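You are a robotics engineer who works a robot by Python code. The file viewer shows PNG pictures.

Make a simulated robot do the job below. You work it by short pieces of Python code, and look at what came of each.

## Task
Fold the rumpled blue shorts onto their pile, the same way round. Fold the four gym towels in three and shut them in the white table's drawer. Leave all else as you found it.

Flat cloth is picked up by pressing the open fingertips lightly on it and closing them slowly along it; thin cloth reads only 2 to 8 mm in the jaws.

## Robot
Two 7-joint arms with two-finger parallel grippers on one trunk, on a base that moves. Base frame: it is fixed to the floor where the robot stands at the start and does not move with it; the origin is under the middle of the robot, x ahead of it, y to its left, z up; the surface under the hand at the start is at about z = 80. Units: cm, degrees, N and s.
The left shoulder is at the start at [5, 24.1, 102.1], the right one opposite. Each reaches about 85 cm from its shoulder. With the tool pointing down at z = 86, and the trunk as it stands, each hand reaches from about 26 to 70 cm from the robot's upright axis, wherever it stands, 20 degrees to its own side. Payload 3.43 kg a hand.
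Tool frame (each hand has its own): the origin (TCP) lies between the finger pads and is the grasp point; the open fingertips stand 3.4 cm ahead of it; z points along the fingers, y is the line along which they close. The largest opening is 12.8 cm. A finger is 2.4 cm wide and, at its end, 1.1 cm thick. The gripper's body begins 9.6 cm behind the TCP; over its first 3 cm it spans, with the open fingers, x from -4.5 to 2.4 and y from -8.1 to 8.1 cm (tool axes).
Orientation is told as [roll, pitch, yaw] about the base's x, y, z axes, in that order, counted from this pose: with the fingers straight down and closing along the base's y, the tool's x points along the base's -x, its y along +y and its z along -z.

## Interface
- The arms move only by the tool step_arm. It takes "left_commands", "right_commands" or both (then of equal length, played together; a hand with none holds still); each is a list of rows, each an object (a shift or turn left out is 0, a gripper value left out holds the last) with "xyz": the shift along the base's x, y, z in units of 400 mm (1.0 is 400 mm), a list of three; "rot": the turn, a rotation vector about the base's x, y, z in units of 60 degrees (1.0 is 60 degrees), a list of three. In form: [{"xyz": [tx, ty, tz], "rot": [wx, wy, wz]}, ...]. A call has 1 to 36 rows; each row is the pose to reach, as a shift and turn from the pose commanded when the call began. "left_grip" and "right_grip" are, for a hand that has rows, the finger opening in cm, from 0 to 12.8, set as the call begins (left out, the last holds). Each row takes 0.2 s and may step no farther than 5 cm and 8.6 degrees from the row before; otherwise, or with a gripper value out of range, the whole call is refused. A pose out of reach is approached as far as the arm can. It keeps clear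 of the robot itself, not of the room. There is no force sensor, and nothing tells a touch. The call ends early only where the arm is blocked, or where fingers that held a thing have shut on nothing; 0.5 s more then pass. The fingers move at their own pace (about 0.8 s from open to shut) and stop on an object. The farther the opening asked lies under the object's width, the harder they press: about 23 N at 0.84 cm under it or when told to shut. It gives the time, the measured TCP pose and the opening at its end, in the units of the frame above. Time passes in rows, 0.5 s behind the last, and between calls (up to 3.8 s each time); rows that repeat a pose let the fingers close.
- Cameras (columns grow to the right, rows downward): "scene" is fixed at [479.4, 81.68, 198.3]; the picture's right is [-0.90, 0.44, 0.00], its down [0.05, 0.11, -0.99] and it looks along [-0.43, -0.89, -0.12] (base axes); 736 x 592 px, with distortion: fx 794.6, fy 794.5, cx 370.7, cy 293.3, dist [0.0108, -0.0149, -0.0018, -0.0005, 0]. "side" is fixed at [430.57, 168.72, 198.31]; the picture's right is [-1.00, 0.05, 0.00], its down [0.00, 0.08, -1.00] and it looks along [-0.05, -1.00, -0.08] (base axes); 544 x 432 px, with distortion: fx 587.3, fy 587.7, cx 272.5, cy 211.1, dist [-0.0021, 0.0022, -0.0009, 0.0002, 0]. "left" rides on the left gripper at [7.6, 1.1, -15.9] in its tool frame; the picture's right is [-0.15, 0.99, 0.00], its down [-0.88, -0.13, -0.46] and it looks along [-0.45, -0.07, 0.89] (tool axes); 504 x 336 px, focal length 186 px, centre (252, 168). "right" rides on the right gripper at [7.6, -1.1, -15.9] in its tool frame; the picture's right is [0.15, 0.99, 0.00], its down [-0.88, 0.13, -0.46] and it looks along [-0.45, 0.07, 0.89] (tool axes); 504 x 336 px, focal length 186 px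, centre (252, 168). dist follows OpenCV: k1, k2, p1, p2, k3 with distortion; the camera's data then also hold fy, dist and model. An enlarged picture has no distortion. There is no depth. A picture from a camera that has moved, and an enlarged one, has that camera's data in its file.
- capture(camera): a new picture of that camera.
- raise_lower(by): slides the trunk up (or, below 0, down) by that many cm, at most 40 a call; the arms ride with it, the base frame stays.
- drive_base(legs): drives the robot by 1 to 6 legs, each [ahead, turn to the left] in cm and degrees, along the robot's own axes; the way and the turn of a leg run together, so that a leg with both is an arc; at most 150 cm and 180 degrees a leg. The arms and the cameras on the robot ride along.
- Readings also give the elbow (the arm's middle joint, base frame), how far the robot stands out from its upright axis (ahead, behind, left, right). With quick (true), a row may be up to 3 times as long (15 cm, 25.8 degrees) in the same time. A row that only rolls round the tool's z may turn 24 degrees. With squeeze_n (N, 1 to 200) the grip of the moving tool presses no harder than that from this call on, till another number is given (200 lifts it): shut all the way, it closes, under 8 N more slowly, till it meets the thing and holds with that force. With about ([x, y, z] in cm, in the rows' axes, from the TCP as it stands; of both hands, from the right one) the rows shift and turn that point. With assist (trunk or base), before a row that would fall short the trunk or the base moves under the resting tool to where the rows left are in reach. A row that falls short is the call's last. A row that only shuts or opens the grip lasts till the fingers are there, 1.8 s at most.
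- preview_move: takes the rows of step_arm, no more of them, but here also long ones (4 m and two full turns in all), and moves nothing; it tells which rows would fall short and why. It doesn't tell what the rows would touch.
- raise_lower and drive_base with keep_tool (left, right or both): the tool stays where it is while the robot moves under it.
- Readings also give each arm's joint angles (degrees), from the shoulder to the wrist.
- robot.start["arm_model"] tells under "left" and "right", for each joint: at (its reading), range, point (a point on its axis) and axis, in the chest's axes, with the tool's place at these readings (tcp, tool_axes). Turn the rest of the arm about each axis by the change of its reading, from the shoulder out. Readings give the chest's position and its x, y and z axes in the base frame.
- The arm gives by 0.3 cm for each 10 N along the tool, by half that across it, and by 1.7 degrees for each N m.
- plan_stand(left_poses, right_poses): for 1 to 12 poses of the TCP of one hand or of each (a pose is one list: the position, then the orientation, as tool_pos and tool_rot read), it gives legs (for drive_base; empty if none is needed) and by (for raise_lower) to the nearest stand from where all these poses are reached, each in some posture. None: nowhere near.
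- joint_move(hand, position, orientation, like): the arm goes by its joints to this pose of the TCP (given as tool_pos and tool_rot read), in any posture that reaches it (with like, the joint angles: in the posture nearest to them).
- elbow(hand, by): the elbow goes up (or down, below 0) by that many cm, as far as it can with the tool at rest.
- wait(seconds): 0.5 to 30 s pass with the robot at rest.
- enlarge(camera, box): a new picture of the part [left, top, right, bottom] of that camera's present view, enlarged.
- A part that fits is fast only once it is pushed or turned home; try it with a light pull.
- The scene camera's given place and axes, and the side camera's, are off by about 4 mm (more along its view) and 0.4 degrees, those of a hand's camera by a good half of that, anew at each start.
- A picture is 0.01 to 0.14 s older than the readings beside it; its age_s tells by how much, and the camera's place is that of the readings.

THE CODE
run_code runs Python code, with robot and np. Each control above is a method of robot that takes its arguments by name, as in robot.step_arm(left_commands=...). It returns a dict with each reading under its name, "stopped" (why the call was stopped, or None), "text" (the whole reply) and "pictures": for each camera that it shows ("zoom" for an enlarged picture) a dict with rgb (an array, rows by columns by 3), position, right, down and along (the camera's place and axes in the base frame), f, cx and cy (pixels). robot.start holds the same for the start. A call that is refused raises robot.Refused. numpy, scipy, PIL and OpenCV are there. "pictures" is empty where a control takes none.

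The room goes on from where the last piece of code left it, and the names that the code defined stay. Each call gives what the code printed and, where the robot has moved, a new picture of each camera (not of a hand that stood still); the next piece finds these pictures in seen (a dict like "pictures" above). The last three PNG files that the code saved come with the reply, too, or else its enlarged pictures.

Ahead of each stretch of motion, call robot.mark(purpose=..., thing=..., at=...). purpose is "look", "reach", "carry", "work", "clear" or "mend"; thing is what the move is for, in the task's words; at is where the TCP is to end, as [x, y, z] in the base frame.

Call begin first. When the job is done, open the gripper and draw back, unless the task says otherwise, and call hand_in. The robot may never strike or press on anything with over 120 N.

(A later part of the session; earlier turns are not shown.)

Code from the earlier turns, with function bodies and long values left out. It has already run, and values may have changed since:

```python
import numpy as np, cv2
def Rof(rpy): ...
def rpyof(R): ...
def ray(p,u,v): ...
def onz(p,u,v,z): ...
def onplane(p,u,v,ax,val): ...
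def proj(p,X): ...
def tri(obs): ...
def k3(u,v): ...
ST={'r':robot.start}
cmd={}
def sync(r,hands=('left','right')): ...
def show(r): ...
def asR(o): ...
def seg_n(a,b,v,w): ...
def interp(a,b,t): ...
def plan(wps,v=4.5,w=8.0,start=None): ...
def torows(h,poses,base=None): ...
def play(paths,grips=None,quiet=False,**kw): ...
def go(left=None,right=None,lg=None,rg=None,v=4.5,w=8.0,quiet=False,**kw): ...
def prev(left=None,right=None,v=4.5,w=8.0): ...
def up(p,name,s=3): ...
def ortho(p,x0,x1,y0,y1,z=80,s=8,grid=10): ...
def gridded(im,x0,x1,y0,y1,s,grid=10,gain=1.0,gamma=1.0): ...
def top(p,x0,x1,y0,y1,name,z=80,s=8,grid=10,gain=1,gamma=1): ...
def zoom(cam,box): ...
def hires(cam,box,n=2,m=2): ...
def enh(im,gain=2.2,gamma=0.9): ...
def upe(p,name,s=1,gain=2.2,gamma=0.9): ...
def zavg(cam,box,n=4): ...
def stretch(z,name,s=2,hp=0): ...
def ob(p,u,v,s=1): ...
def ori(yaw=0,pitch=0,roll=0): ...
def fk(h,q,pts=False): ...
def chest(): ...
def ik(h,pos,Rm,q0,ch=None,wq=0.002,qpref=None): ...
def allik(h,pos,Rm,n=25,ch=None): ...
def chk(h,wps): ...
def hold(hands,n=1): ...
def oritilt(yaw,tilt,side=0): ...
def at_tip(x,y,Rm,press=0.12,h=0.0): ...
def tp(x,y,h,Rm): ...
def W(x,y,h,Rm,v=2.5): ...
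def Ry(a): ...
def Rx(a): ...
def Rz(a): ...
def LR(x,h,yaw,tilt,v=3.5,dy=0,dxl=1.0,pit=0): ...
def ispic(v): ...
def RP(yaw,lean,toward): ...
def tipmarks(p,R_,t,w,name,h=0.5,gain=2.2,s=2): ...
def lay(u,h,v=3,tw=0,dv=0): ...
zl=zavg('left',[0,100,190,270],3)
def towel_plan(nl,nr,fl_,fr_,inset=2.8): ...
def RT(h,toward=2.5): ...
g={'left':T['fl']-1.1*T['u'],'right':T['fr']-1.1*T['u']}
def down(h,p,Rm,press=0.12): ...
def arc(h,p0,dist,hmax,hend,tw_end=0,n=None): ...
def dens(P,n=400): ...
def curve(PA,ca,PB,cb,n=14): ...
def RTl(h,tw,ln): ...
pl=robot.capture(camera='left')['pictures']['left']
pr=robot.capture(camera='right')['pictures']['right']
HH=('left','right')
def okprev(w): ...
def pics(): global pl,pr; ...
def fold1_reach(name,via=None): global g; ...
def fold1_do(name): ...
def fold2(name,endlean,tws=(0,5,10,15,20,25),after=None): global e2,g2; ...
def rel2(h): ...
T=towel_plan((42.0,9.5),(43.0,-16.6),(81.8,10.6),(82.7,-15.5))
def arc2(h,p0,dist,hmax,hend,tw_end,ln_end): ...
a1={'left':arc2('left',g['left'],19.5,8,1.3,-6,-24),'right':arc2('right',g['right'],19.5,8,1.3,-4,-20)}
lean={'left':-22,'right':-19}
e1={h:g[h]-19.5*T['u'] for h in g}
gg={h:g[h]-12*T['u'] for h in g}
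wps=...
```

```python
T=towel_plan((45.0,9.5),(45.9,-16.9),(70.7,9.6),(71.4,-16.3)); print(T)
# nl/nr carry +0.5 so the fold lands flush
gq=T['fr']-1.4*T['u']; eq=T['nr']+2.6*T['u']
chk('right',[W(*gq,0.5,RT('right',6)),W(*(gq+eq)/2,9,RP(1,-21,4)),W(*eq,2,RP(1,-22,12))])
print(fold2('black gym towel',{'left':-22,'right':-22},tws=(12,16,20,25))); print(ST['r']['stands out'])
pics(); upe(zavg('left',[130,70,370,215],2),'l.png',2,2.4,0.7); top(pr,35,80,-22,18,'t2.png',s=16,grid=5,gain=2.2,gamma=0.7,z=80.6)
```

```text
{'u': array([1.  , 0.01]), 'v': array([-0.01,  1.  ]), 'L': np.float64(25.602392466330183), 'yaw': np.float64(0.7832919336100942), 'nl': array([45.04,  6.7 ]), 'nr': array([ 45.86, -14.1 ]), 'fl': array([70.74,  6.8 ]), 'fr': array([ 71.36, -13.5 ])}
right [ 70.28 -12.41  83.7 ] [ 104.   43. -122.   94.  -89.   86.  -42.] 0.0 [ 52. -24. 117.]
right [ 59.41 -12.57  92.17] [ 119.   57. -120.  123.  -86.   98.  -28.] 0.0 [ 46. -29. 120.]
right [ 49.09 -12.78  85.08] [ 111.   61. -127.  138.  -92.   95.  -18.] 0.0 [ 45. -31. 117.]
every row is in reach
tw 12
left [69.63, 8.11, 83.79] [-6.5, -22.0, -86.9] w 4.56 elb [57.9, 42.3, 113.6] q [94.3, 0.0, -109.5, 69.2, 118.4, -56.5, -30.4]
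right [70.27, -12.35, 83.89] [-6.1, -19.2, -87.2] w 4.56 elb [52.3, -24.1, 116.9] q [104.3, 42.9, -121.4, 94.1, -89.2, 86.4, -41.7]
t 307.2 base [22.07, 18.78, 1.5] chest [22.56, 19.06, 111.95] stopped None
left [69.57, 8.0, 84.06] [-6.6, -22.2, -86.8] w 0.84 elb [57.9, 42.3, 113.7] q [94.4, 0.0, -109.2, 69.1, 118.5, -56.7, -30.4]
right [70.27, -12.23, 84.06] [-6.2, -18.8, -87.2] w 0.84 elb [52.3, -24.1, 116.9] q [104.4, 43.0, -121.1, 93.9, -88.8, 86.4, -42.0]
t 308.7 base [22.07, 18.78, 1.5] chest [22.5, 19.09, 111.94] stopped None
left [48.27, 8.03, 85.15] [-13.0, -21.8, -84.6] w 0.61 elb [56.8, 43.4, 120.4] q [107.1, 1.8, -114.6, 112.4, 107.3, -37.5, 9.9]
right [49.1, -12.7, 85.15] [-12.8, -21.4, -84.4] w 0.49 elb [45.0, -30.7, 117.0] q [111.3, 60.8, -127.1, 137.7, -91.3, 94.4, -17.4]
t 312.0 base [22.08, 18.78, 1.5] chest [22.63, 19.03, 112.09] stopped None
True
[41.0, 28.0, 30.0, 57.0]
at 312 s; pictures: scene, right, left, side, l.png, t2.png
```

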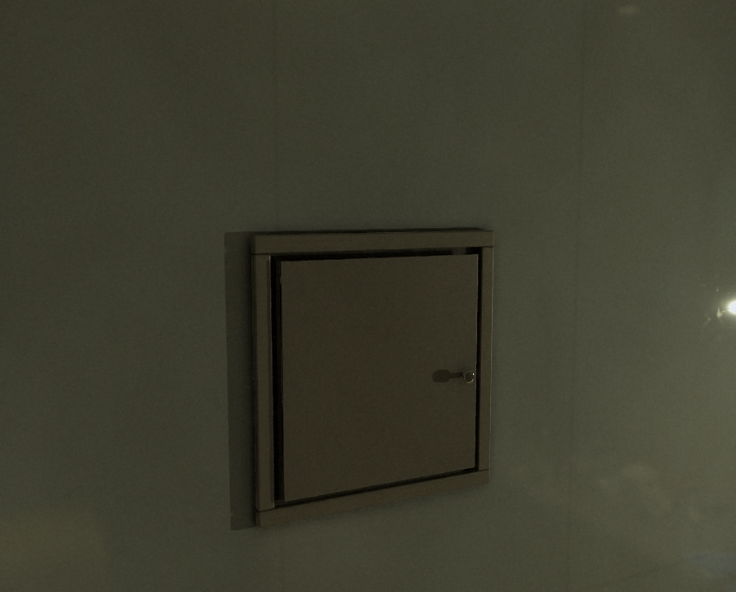

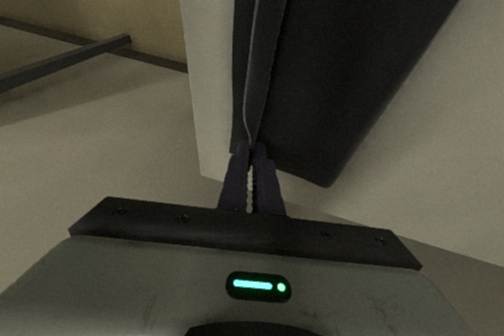

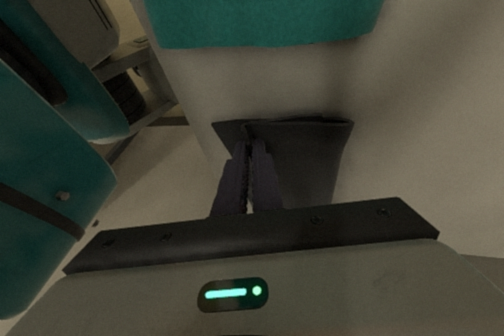

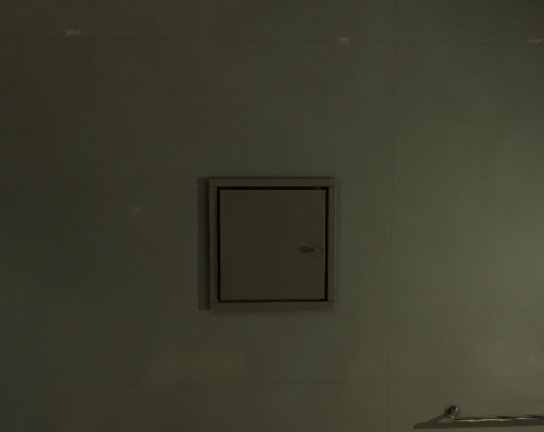

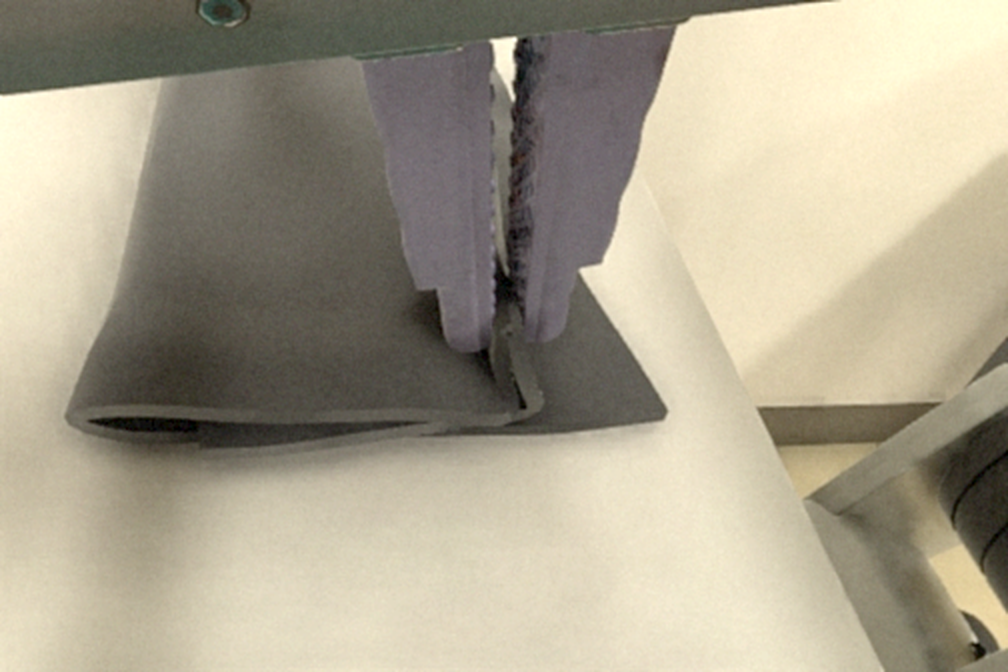

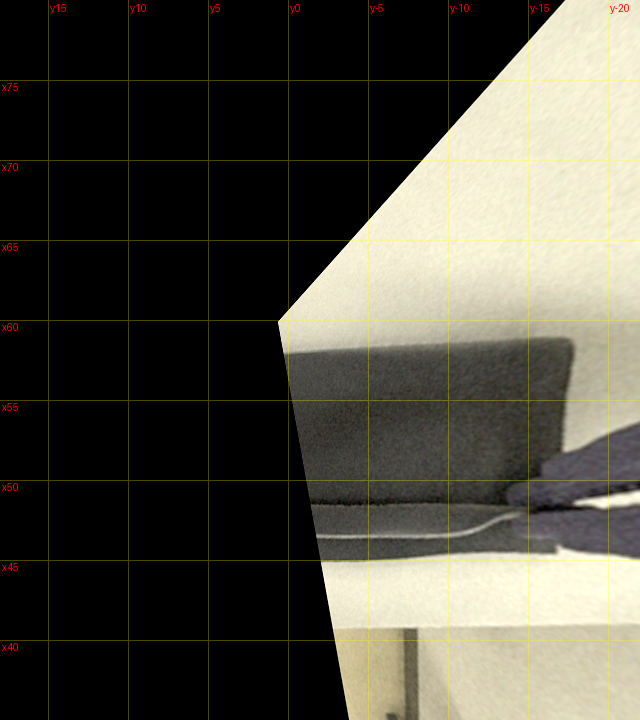

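```python
robot.mark(purpose='clear',thing='black gym towel',at=[60,30,102])
wps={h:rel2(h) for h in HH}
wps['left']+=[W(53,13,11,RP(1,-18,8),4),W(60,34,19,RP(1,-12,0),4.5)]; wps['right']+=[W(54,-9,11,RP(1,-17,8),4),W(61,8,19,RP(1,-5,0),4.5)]
chk('right',wps['right'][2:] if False else [w for w in wps['right'] if w[1] is not None])
if okprev(wps): r=go(left=wps['left'],right=wps['right'],lg=3.6,rg=3.4); print(r['stands out'])
pics(); top(pr,35,80,-22,25,'t2.png',s=16,grid=5,gain=2.2,gamma=0.7,z=80.8); top(pl,30,80,-5,55,'t.png',s=14,grid=5,gain=1.8,z=80.8)
```

```text
right [54.44 -8.   94.22] [ 121.   54. -115.  129.  -74.   98.  -21.] 0.0 [ 46. -29. 121.]
right [ 60.99   8.3  102.39] [ 123.   31. -102.  109.  -63.   92.  -14.] 0.0 [ 52. -18. 127.]
every row is in reach
left [60.0, 34.8, 102.3] [0.1, -12.1, -89.0] w 3.61 elb [44.4, 65.5, 124.9] q [126.8, 47.8, -107.6, 116.0, 121.6, -78.4, -27.2]
right [61.02, 8.37, 102.37] [-0.3, -5.2, -88.8] w 3.42 elb [52.21, -18.2, 127.0] q [123.5, 30.3, -102.7, 108.9, -62.3, 91.1, -15.0]
t 316.1 base [22.07, 18.78, 1.5] chest [22.65, 19.01, 112.08] stopped None
[45.0, 28.0, 52.0, 44.0]
at 316 s; pictures: scene, right, left, side, t2.png, t.png
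```

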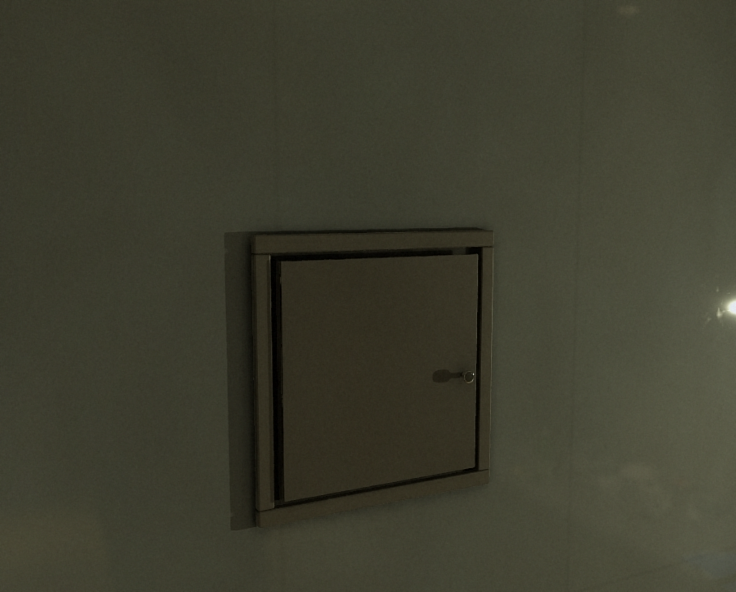

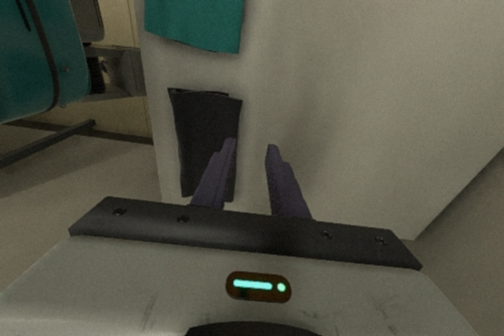

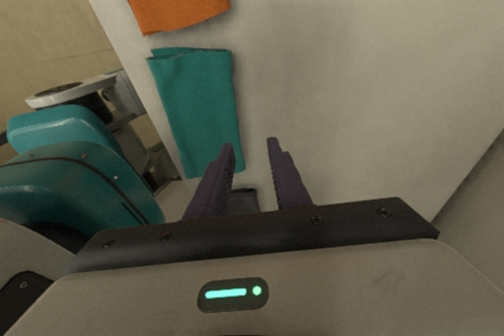

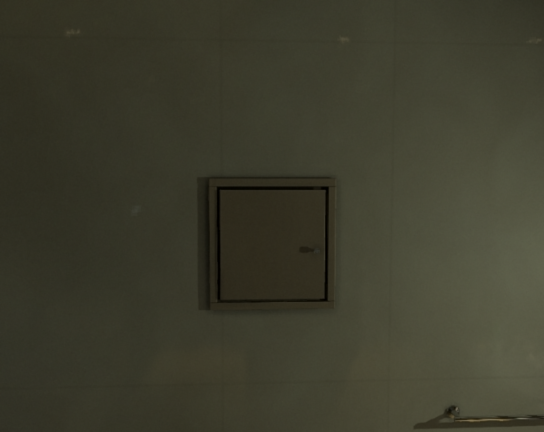

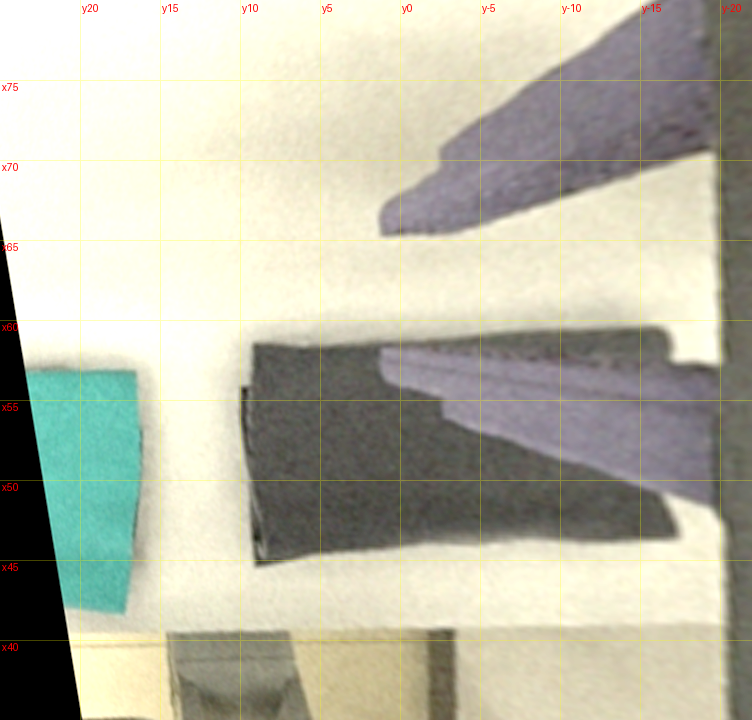

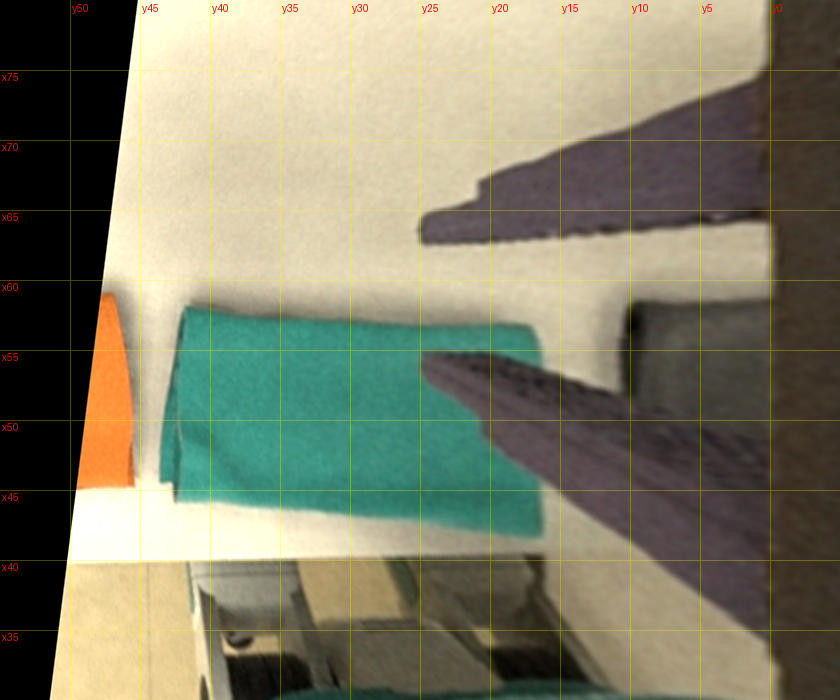

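```python
robot.mark(purpose='reach',thing="white table's drawer",at=[36.5,27.2,72])
r=robot.drive_base(legs=[[-18.2,-29],[-18.2,28.8]]); sync(r); show(r)
pics(); upe(pl,'l.png',2,1.7); upe(pr,'r.png',2,1.9)
```

```text
left [28.15, 40.39, 102.32] [0.1, -11.9, -92.5] w 3.61 elb [14.6, 72.0, 125.0] q [126.8, 47.6, -107.5, 116.0, 121.5, -78.5, -26.9]
right [27.55, 13.92, 102.37] [0.0, -5.1, -92.8] w 3.42 elb [17.0, -12.1, 127.0] q [123.6, 30.6, -102.6, 109.3, -62.6, 90.9, -14.6]
t 323.5 base [-9.96, 26.87, -1.7] chest [-10.08, 27.0, 112.08] stopped stopped in leg 2: the robot was blocked (the scanner: something stands in the base's way); the commanded pose is now the measured one
at 323 s; pictures: scene, right, left, side, l.png, r.png
```

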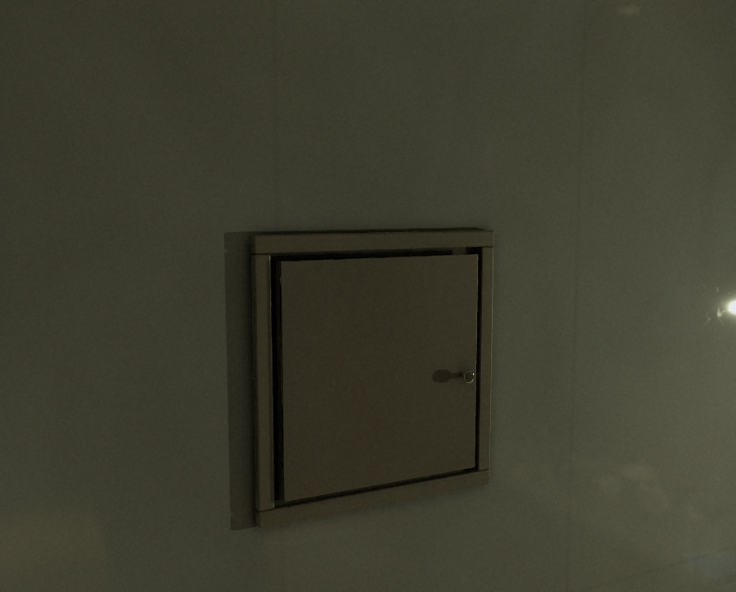

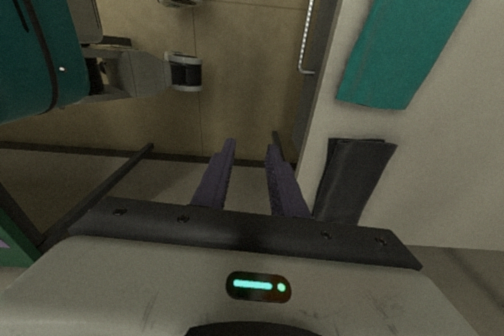

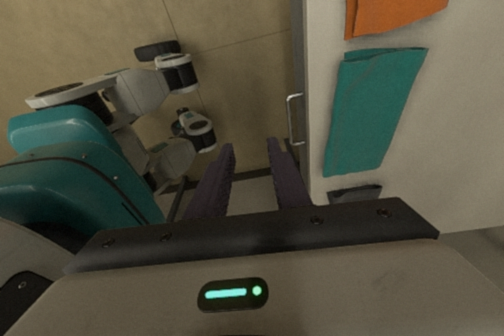

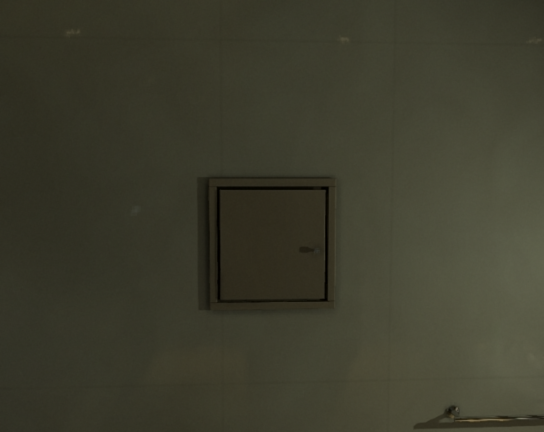

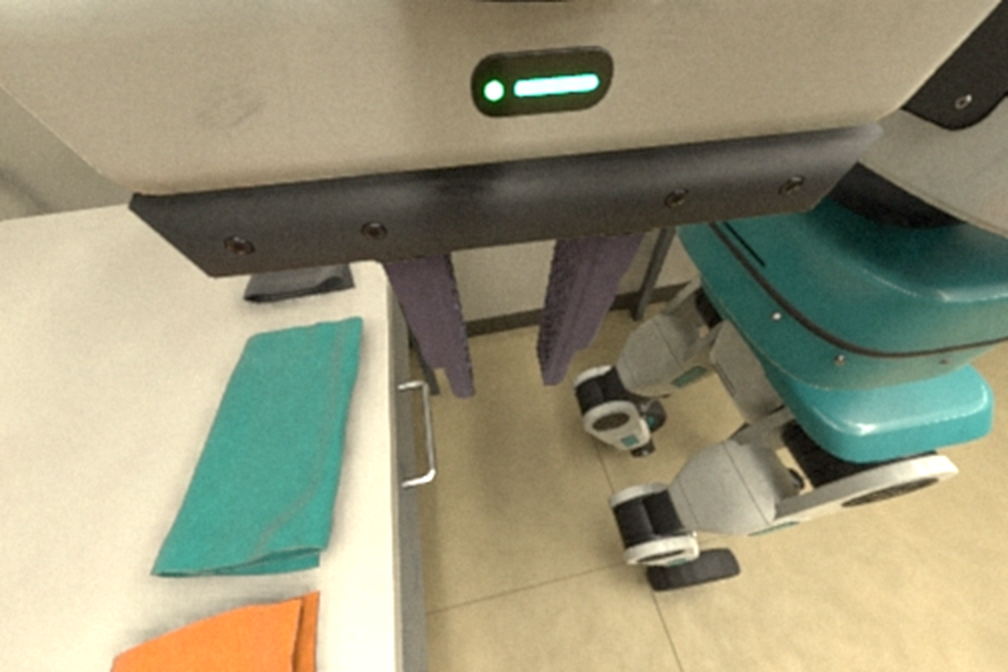

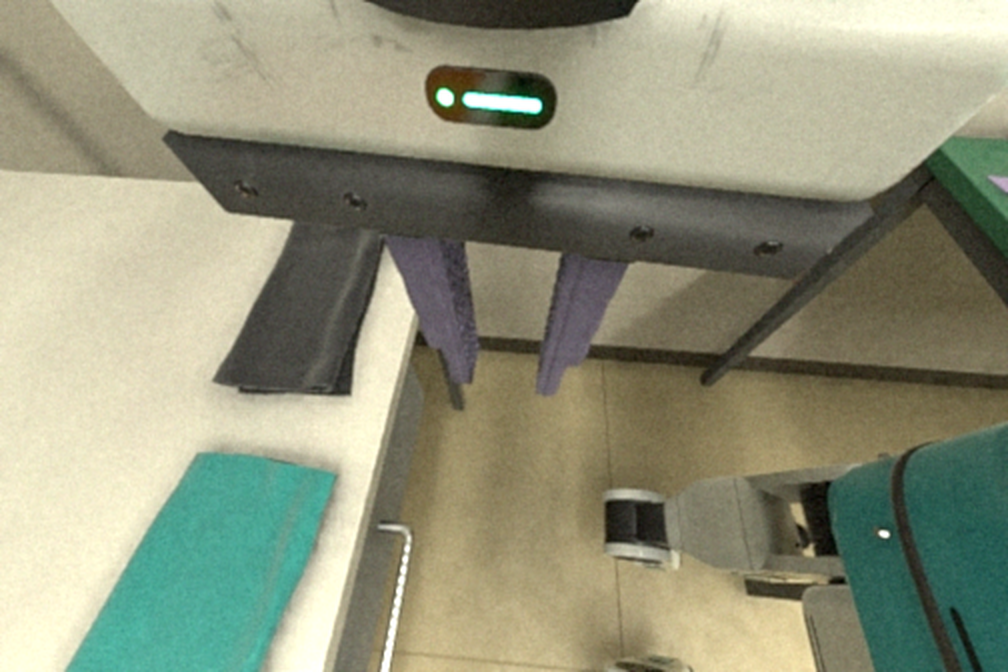

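```python
print(r['text'])
print('leg foot',onz(*ob(pr,706,383,2),0).round(1),onz(*ob(pl,638,320,2),0).round(1))
zg=zavg('right',[0,130,180,300],3); upe(zg,'z.png',2,2.4,0.7)
for z in (70,72,75,78,80,85): print(z,onz(*ob(pr,945,150,2),z).round(1),onz(*ob(pr,1007,232,2),z).round(1))
zh=zavg('left',[255,60,345,170],4); upe(zh,'z2.png',2,2.2,0.8)
zh2=zavg('right',[255,0,345,100],4); upe(zh2,'z3.png',2,2.2,0.8)
```

```text
t: 323.5
left_tool_pos: [28.15, 40.39, 102.32]
left_tool_rot: [0.1, -11.9, -92.5]
left_width: 3.61
left_joint angles: [126.8, 47.6, -107.5, 116.0, 121.5, -78.5, -26.9]
left_elbow: [14.6, 72.0, 125.0]
right_tool_pos: [27.55, 13.92, 102.37]
right_tool_rot: [0.0, -5.1, -92.8]
right_width: 3.42
right_joint angles: [123.6, 30.6, -102.6, 109.3, -62.6, 90.9, -14.6]
right_elbow: [17.0, -12.1, 127.0]
trunk travel left (down, up): [-29.2, 10.9]
robot x, y, heading: [-9.96, 26.87, -1.7]
stands out: [45.0, 28.0, 52.0, 44.0]
chest position: [-10.08, 27.0, 112.08]
chest axes: [[0.9995, -0.0317, 0.0], [0.0317, 0.9995, 0.0], [0.0, 0.0, 1.0]]
stopped in leg 2: the robot was blocked (the scanner: something stands in the base's way); the commanded pose is now the measured one
leg foot [-39.3 -38.4   0. ] [-39.3 -37.5   0. ]
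70 [-64.6 -66.   70. ] [-62.2 -39.3  70. ]
72 [-60.8 -62.3  72. ] [-58.4 -36.7  72. ]
75 [-55.  -56.7  75. ] [-52.8 -32.7  75. ]
78 [-49.2 -51.   78. ] [-47.2 -28.8  78. ]
80 [-45.4 -47.3  80. ] [-43.4 -26.2  80. ]
85 [-35.8 -37.9  85. ] [-34.1 -19.7  85. ]
at 323 s; pictures: z.png, z2.png, z3.png
```

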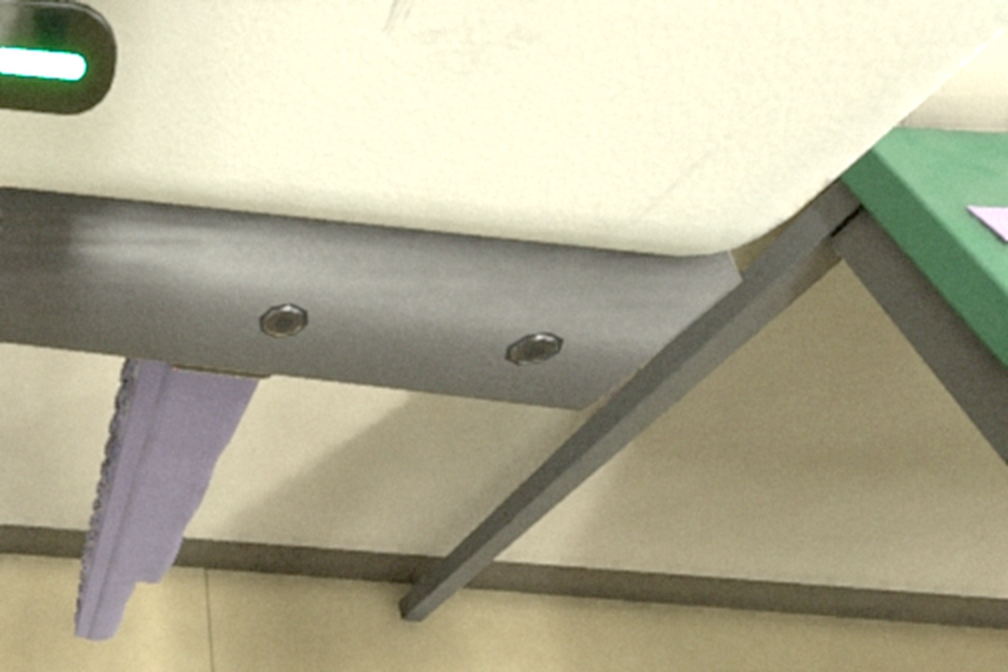

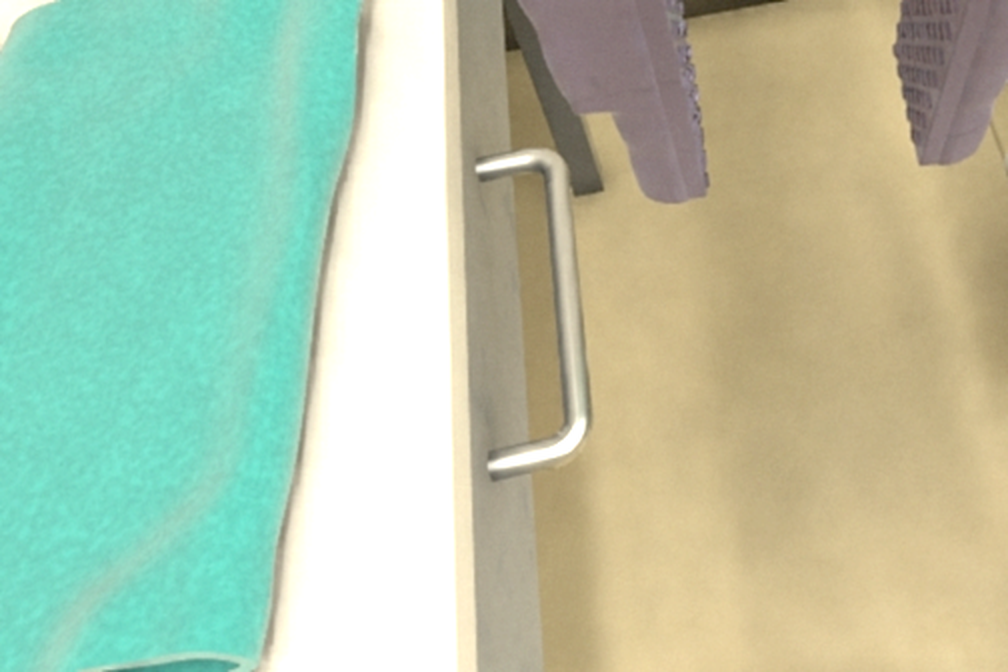

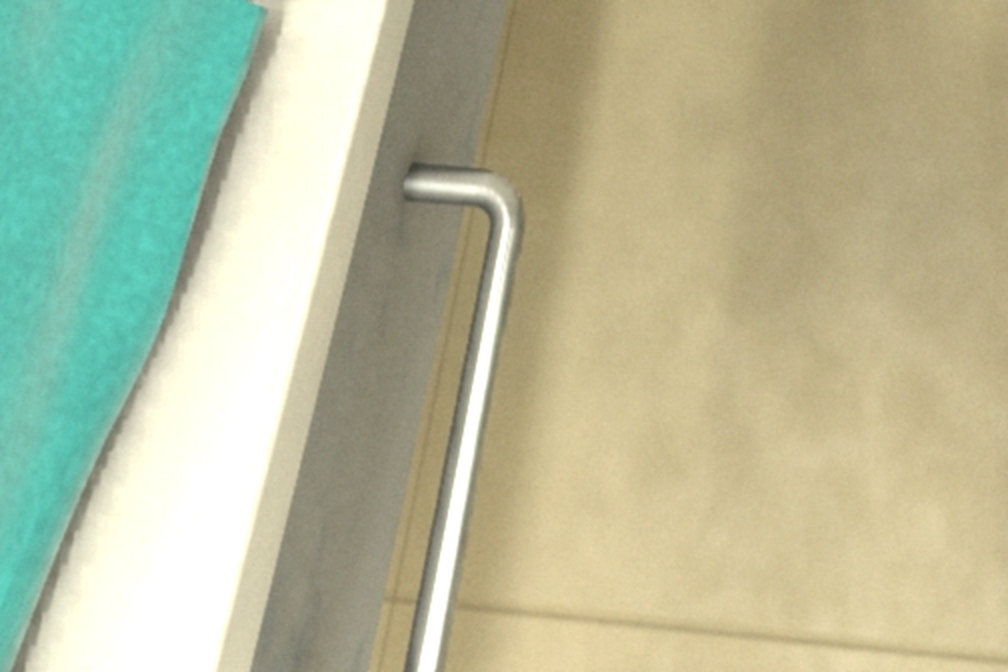

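```python
hb=[tri([ob(zh,*a_,2),ob(zh2,*b_,2)]) for a_,b_ in [((477,170),(407,183)),((553,160),(507,192))]]
print(hb)
robot.mark(purpose='reach',thing='yellow gym towel',at=[101,170,84])
r=robot.drive_base(legs=[[8,0],[25.6,91.7],[107.5,0],[20.2,-80]]); sync(r); show(r)
pics(); upe(pl,'l.png',2,1.7); upe(pr,'r.png',2,1.9)
```

```text
[(array([40.99, 20.13, 69.25]), [np.float64(0.14), np.float64(0.12)]), (array([37.51, 20.05, 68.87]), [np.float64(0.84), np.float64(1.24)])]
left [24.69, 197.27, 102.32] [0.1, -11.9, -33.0] w 3.61 elb [-9.4, 201.6, 124.9] q [126.7, 47.6, -107.4, 116.0, 121.5, -78.6, -26.9]
right [47.16, 183.28, 102.36] [0.0, -5.1, -33.3] w 3.42 elb [64.2, 161.0, 127.0] q [123.5, 30.6, -102.6, 109.3, -62.6, 90.9, -14.5]
t 339.3 base [16.87, 157.61, 57.7] chest [16.81, 157.52, 112.08] stopped stopped in leg 4: the robot was blocked (the scanner: something stands in the base's way); the commanded pose is now the measured one
at 339 s; pictures: scene, right, left, side, l.png, r.png
```

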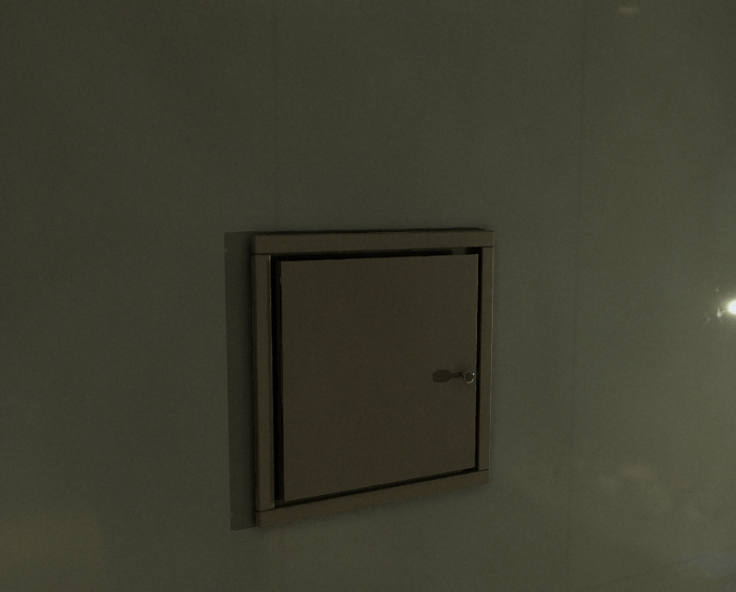

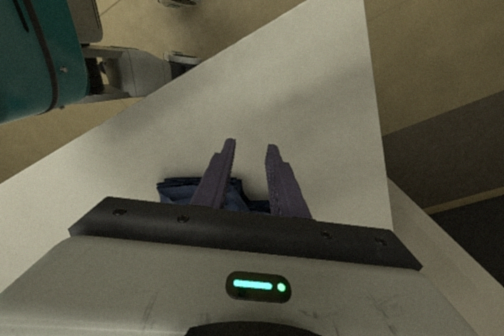

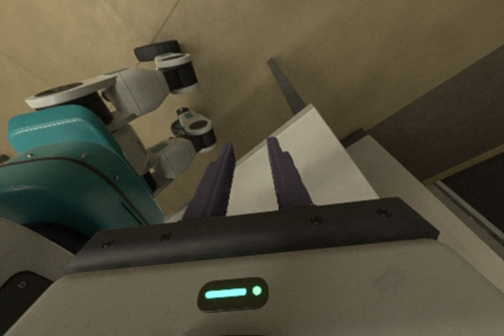

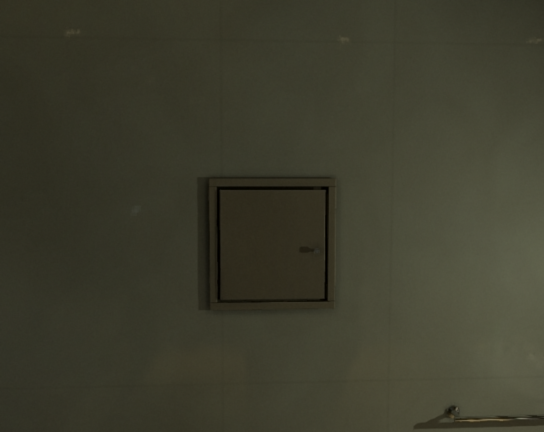

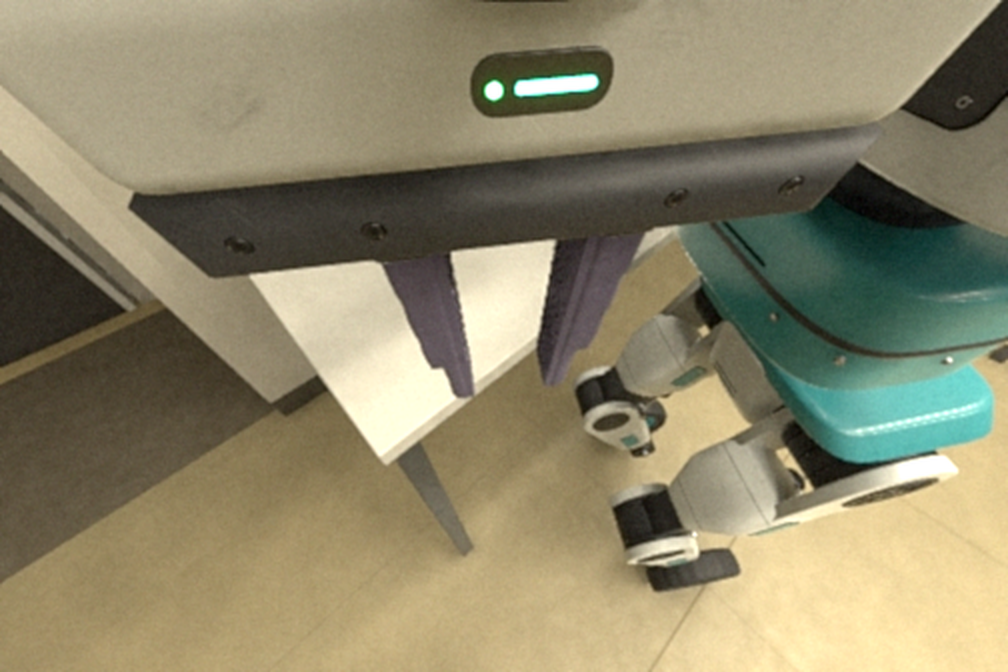

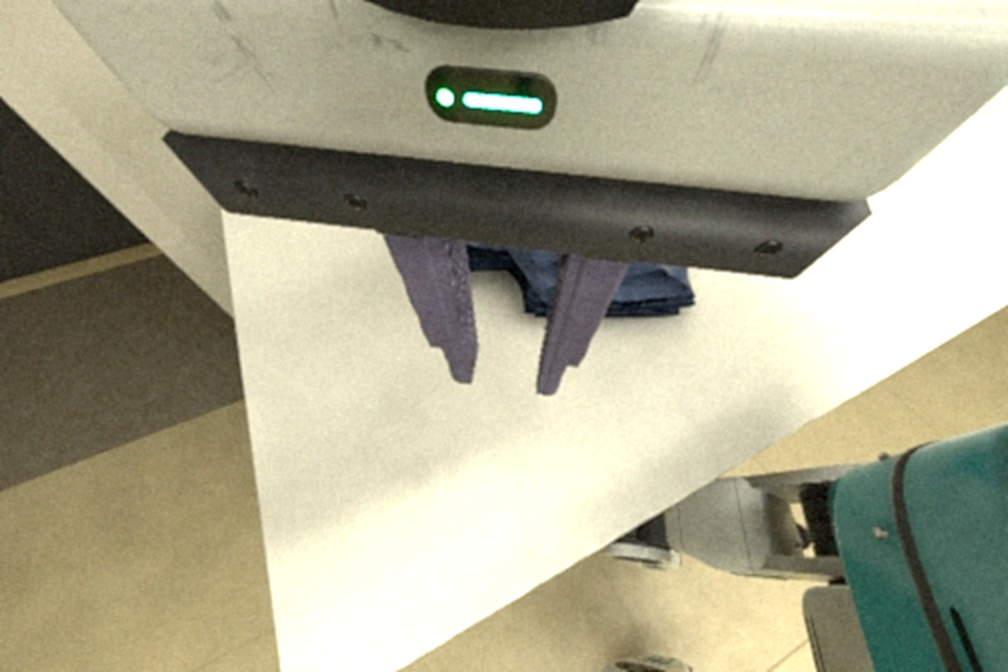

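```python
print('leg',onz(*ob(pl,467,552,2),0).round(1))
zc=zavg('left',[0,40,220,190],3); upe(zc,'z.png',2,2.0,0.8)
def rel(p,chest,hd):
    Rr=Rz(-hd); q=dict(p); c=np.array([chest[0],chest[1],0])
    q['position']=Rr@(np.array(p['position'])-c)
    for k in ('right','down','along'): q[k]=Rr@np.array(p[k])
    return q
V1=rel(zl,(20.06,144.45),-0.14); V2=rel(zc,(16.81,157.52),np.degrees(np.arctan2(r['chest axes'][1][0],r['chest axes'][0][0])) if False else 57.7)
print(V1['position'],V2['position'],r['chest axes'])
upe(zl,'z2.png',2,2.0,0.8)
```

```text
leg [ 38.6 202.8   0. ]
[ 49.72  29.49 123.14] [ 39.07  25.28 116.23] [[0.5344, 0.8452, 0.0], [-0.8452, 0.5344, 0.0], [0.0, 0.0, 1.0]]
at 339 s; pictures: z.png, z2.png
```

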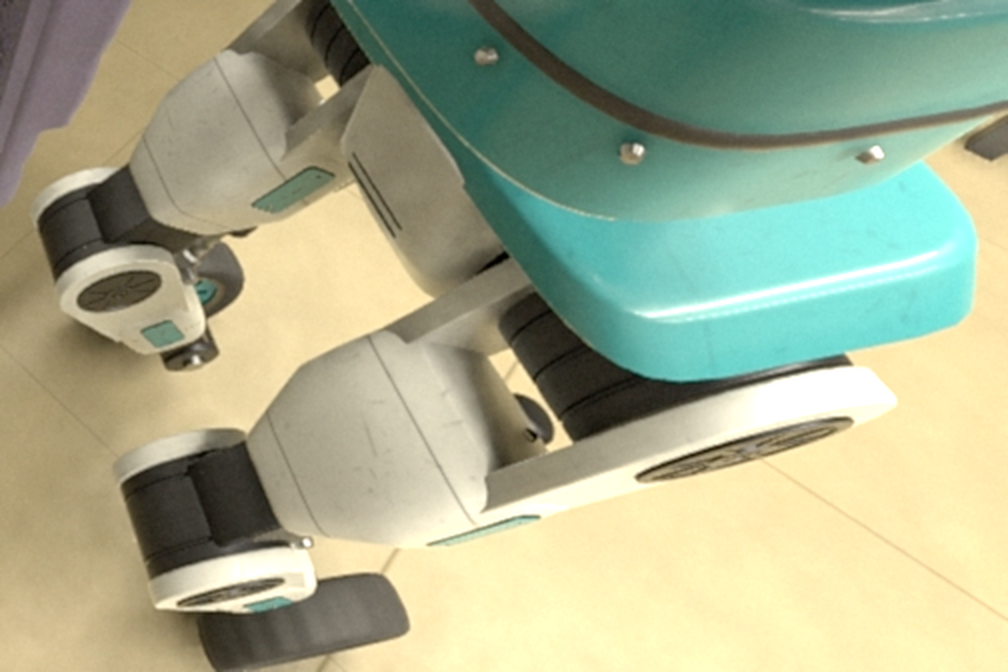

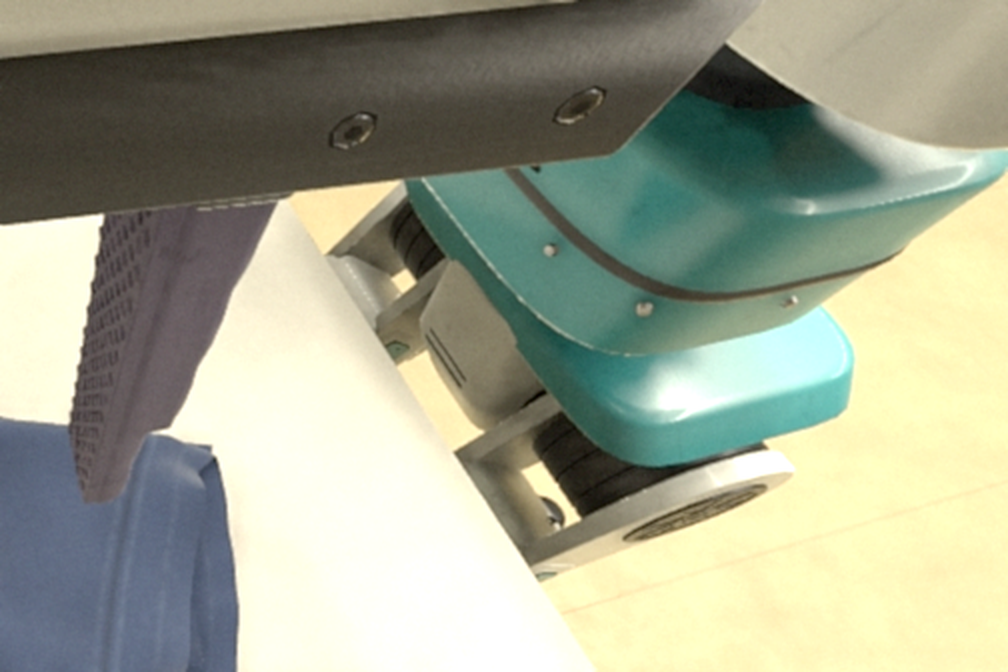

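```python
for nm,a_,b_ in [('screw',(644,309),(631,153)),('hip front corner top',(650,420),(655,317)),('hip rear top',(850,355),(972,240)),('hip rear bottom',(848,405),(968,310)),('hip bottom front',(660,467),(690,381)),('disc front',(624,540),(637,478)),('disc rear',(767,488),(852,422))]:
    X,e=tri([ob(V1,*a_,2),ob(V2,*b_,2)]); print(nm,X.round(1),e)
print(onz(*ob(zc,985,155,2),0).round(1))
```

```text
screw [12.1 13.1 92.2] [np.float64(0.46), np.float64(0.74)]
hip front corner top [ 6.3 15.9 82.8] [np.float64(0.98), np.float64(1.59)]
hip rear top [-6.  15.7 85.1] [np.float64(1.07), np.float64(1.72)]
hip rear bottom [-12.2  16.7  78.5] [np.float64(1.71), np.float64(2.75)]
hip bottom front [-3.3 16.2 72.1] [np.float64(0.36), np.float64(0.61)]
disc front [-4.5 19.1 63.7] [np.float64(0.79), np.float64(1.23)]
disc rear [-11.1  19.2  70.8] [np.float64(1.01), np.float64(1.62)]
[-40.8  22.4   0. ]
at 339 s; pictures: none, as the robot has not moved
```

```python
r=robot.drive_base(legs=[[0,-38],[5,-19]]); sync(r); show(r)
pics(); upe(pl,'l.png',2,1.7)
```

```text
left [59.43, 173.07, 102.29] [0.1, -11.8, -90.5] w 3.61 elb [44.8, 204.2, 124.9] q [126.6, 47.6, -107.3, 115.9, 121.4, -78.6, -26.8]
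right [59.74, 146.62, 102.35] [0.0, -5.1, -90.7] w 3.42 elb [50.1, 120.3, 127.0] q [123.4, 30.6, -102.5, 109.3, -62.7, 91.0, -14.5]
t 342.9 base [21.45, 158.63, 0.2] chest [21.67, 158.35, 112.08] stopped None
at 343 s; pictures: scene, right, left, side, l.png
```

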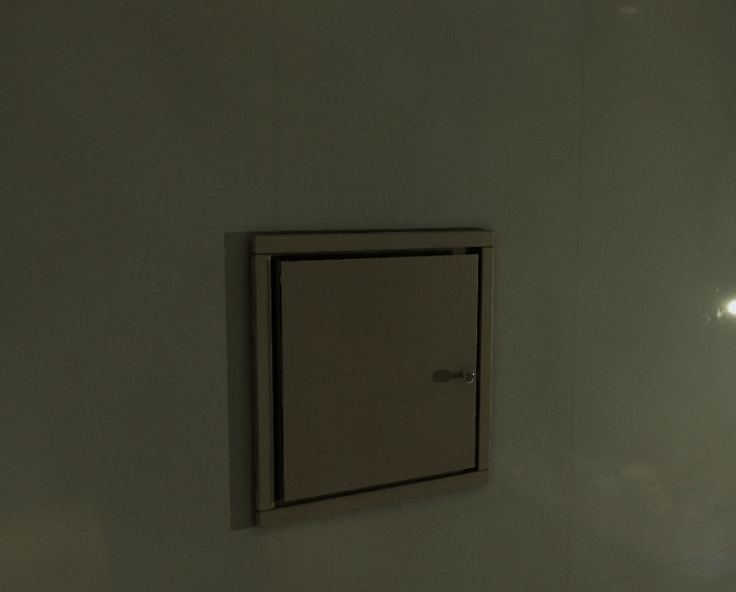

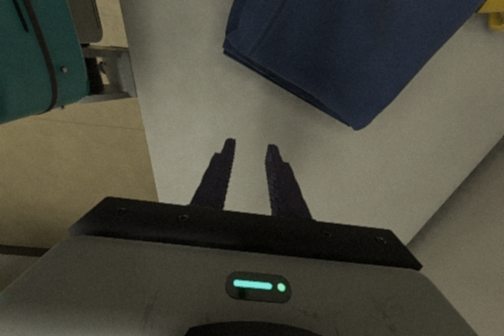

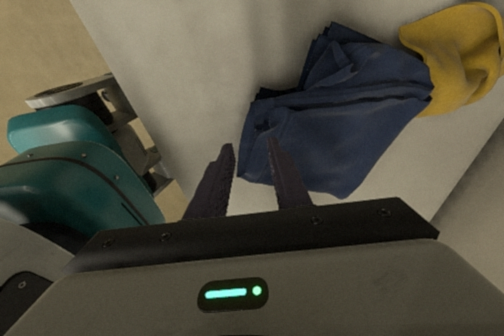

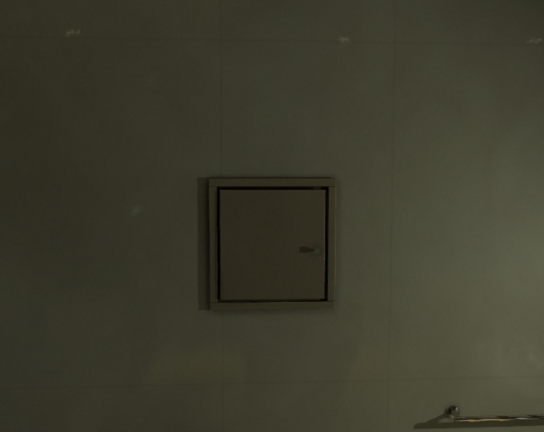

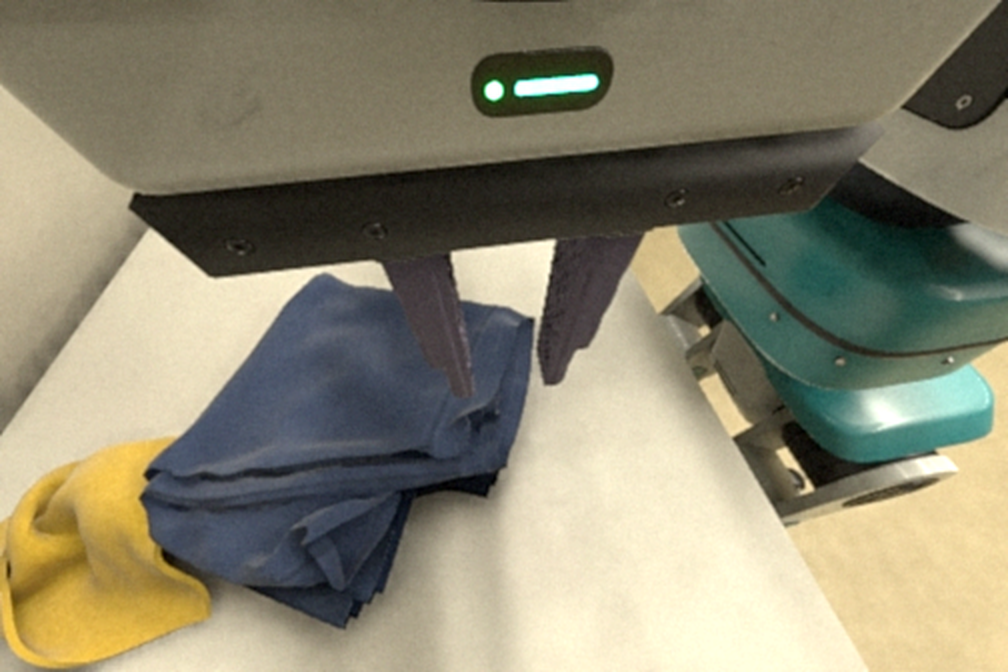

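```python
RA=oritilt(5,15)
robot.mark(purpose='reach',thing='yellow gym towel',at=[86,180.3,83.5])
wl=[W(74,178,15,oritilt(-45,8),4.5),W(86.5,180.8,9,RA,4)]
rr=prev(left=wl+[W(87,180.5,0.3,RA)])
if 'every row' in rr['text']: r=go(left=wl,lg=4.2)
pl=robot.capture(camera='left')['pictures']['left']; upe(pl,'l.png',2,1.8)
ZA=zavg('left',[150,60,360,200],4); upe(ZA,'z.png',2,2.0,0.8)
```

```text
every row is in reach
left [85.62, 180.65, 92.27] [0.1, -15.2, 5.0] w 4.22 elb [53.8, 194.6, 120.9] q [110.0, 25.9, -122.0, 67.2, 105.7, -65.4, 41.4]
right [59.74, 146.61, 102.36] [0.0, -5.1, -90.8] w 3.42 elb [50.1, 120.2, 127.0] q [123.4, 30.6, -102.5, 109.3, -62.7, 90.9, -14.5]
t 346.0 base [21.46, 158.63, 0.2] chest [21.67, 158.36, 112.13] stopped None
at 346 s; pictures: scene, left, side, l.png, z.png
```

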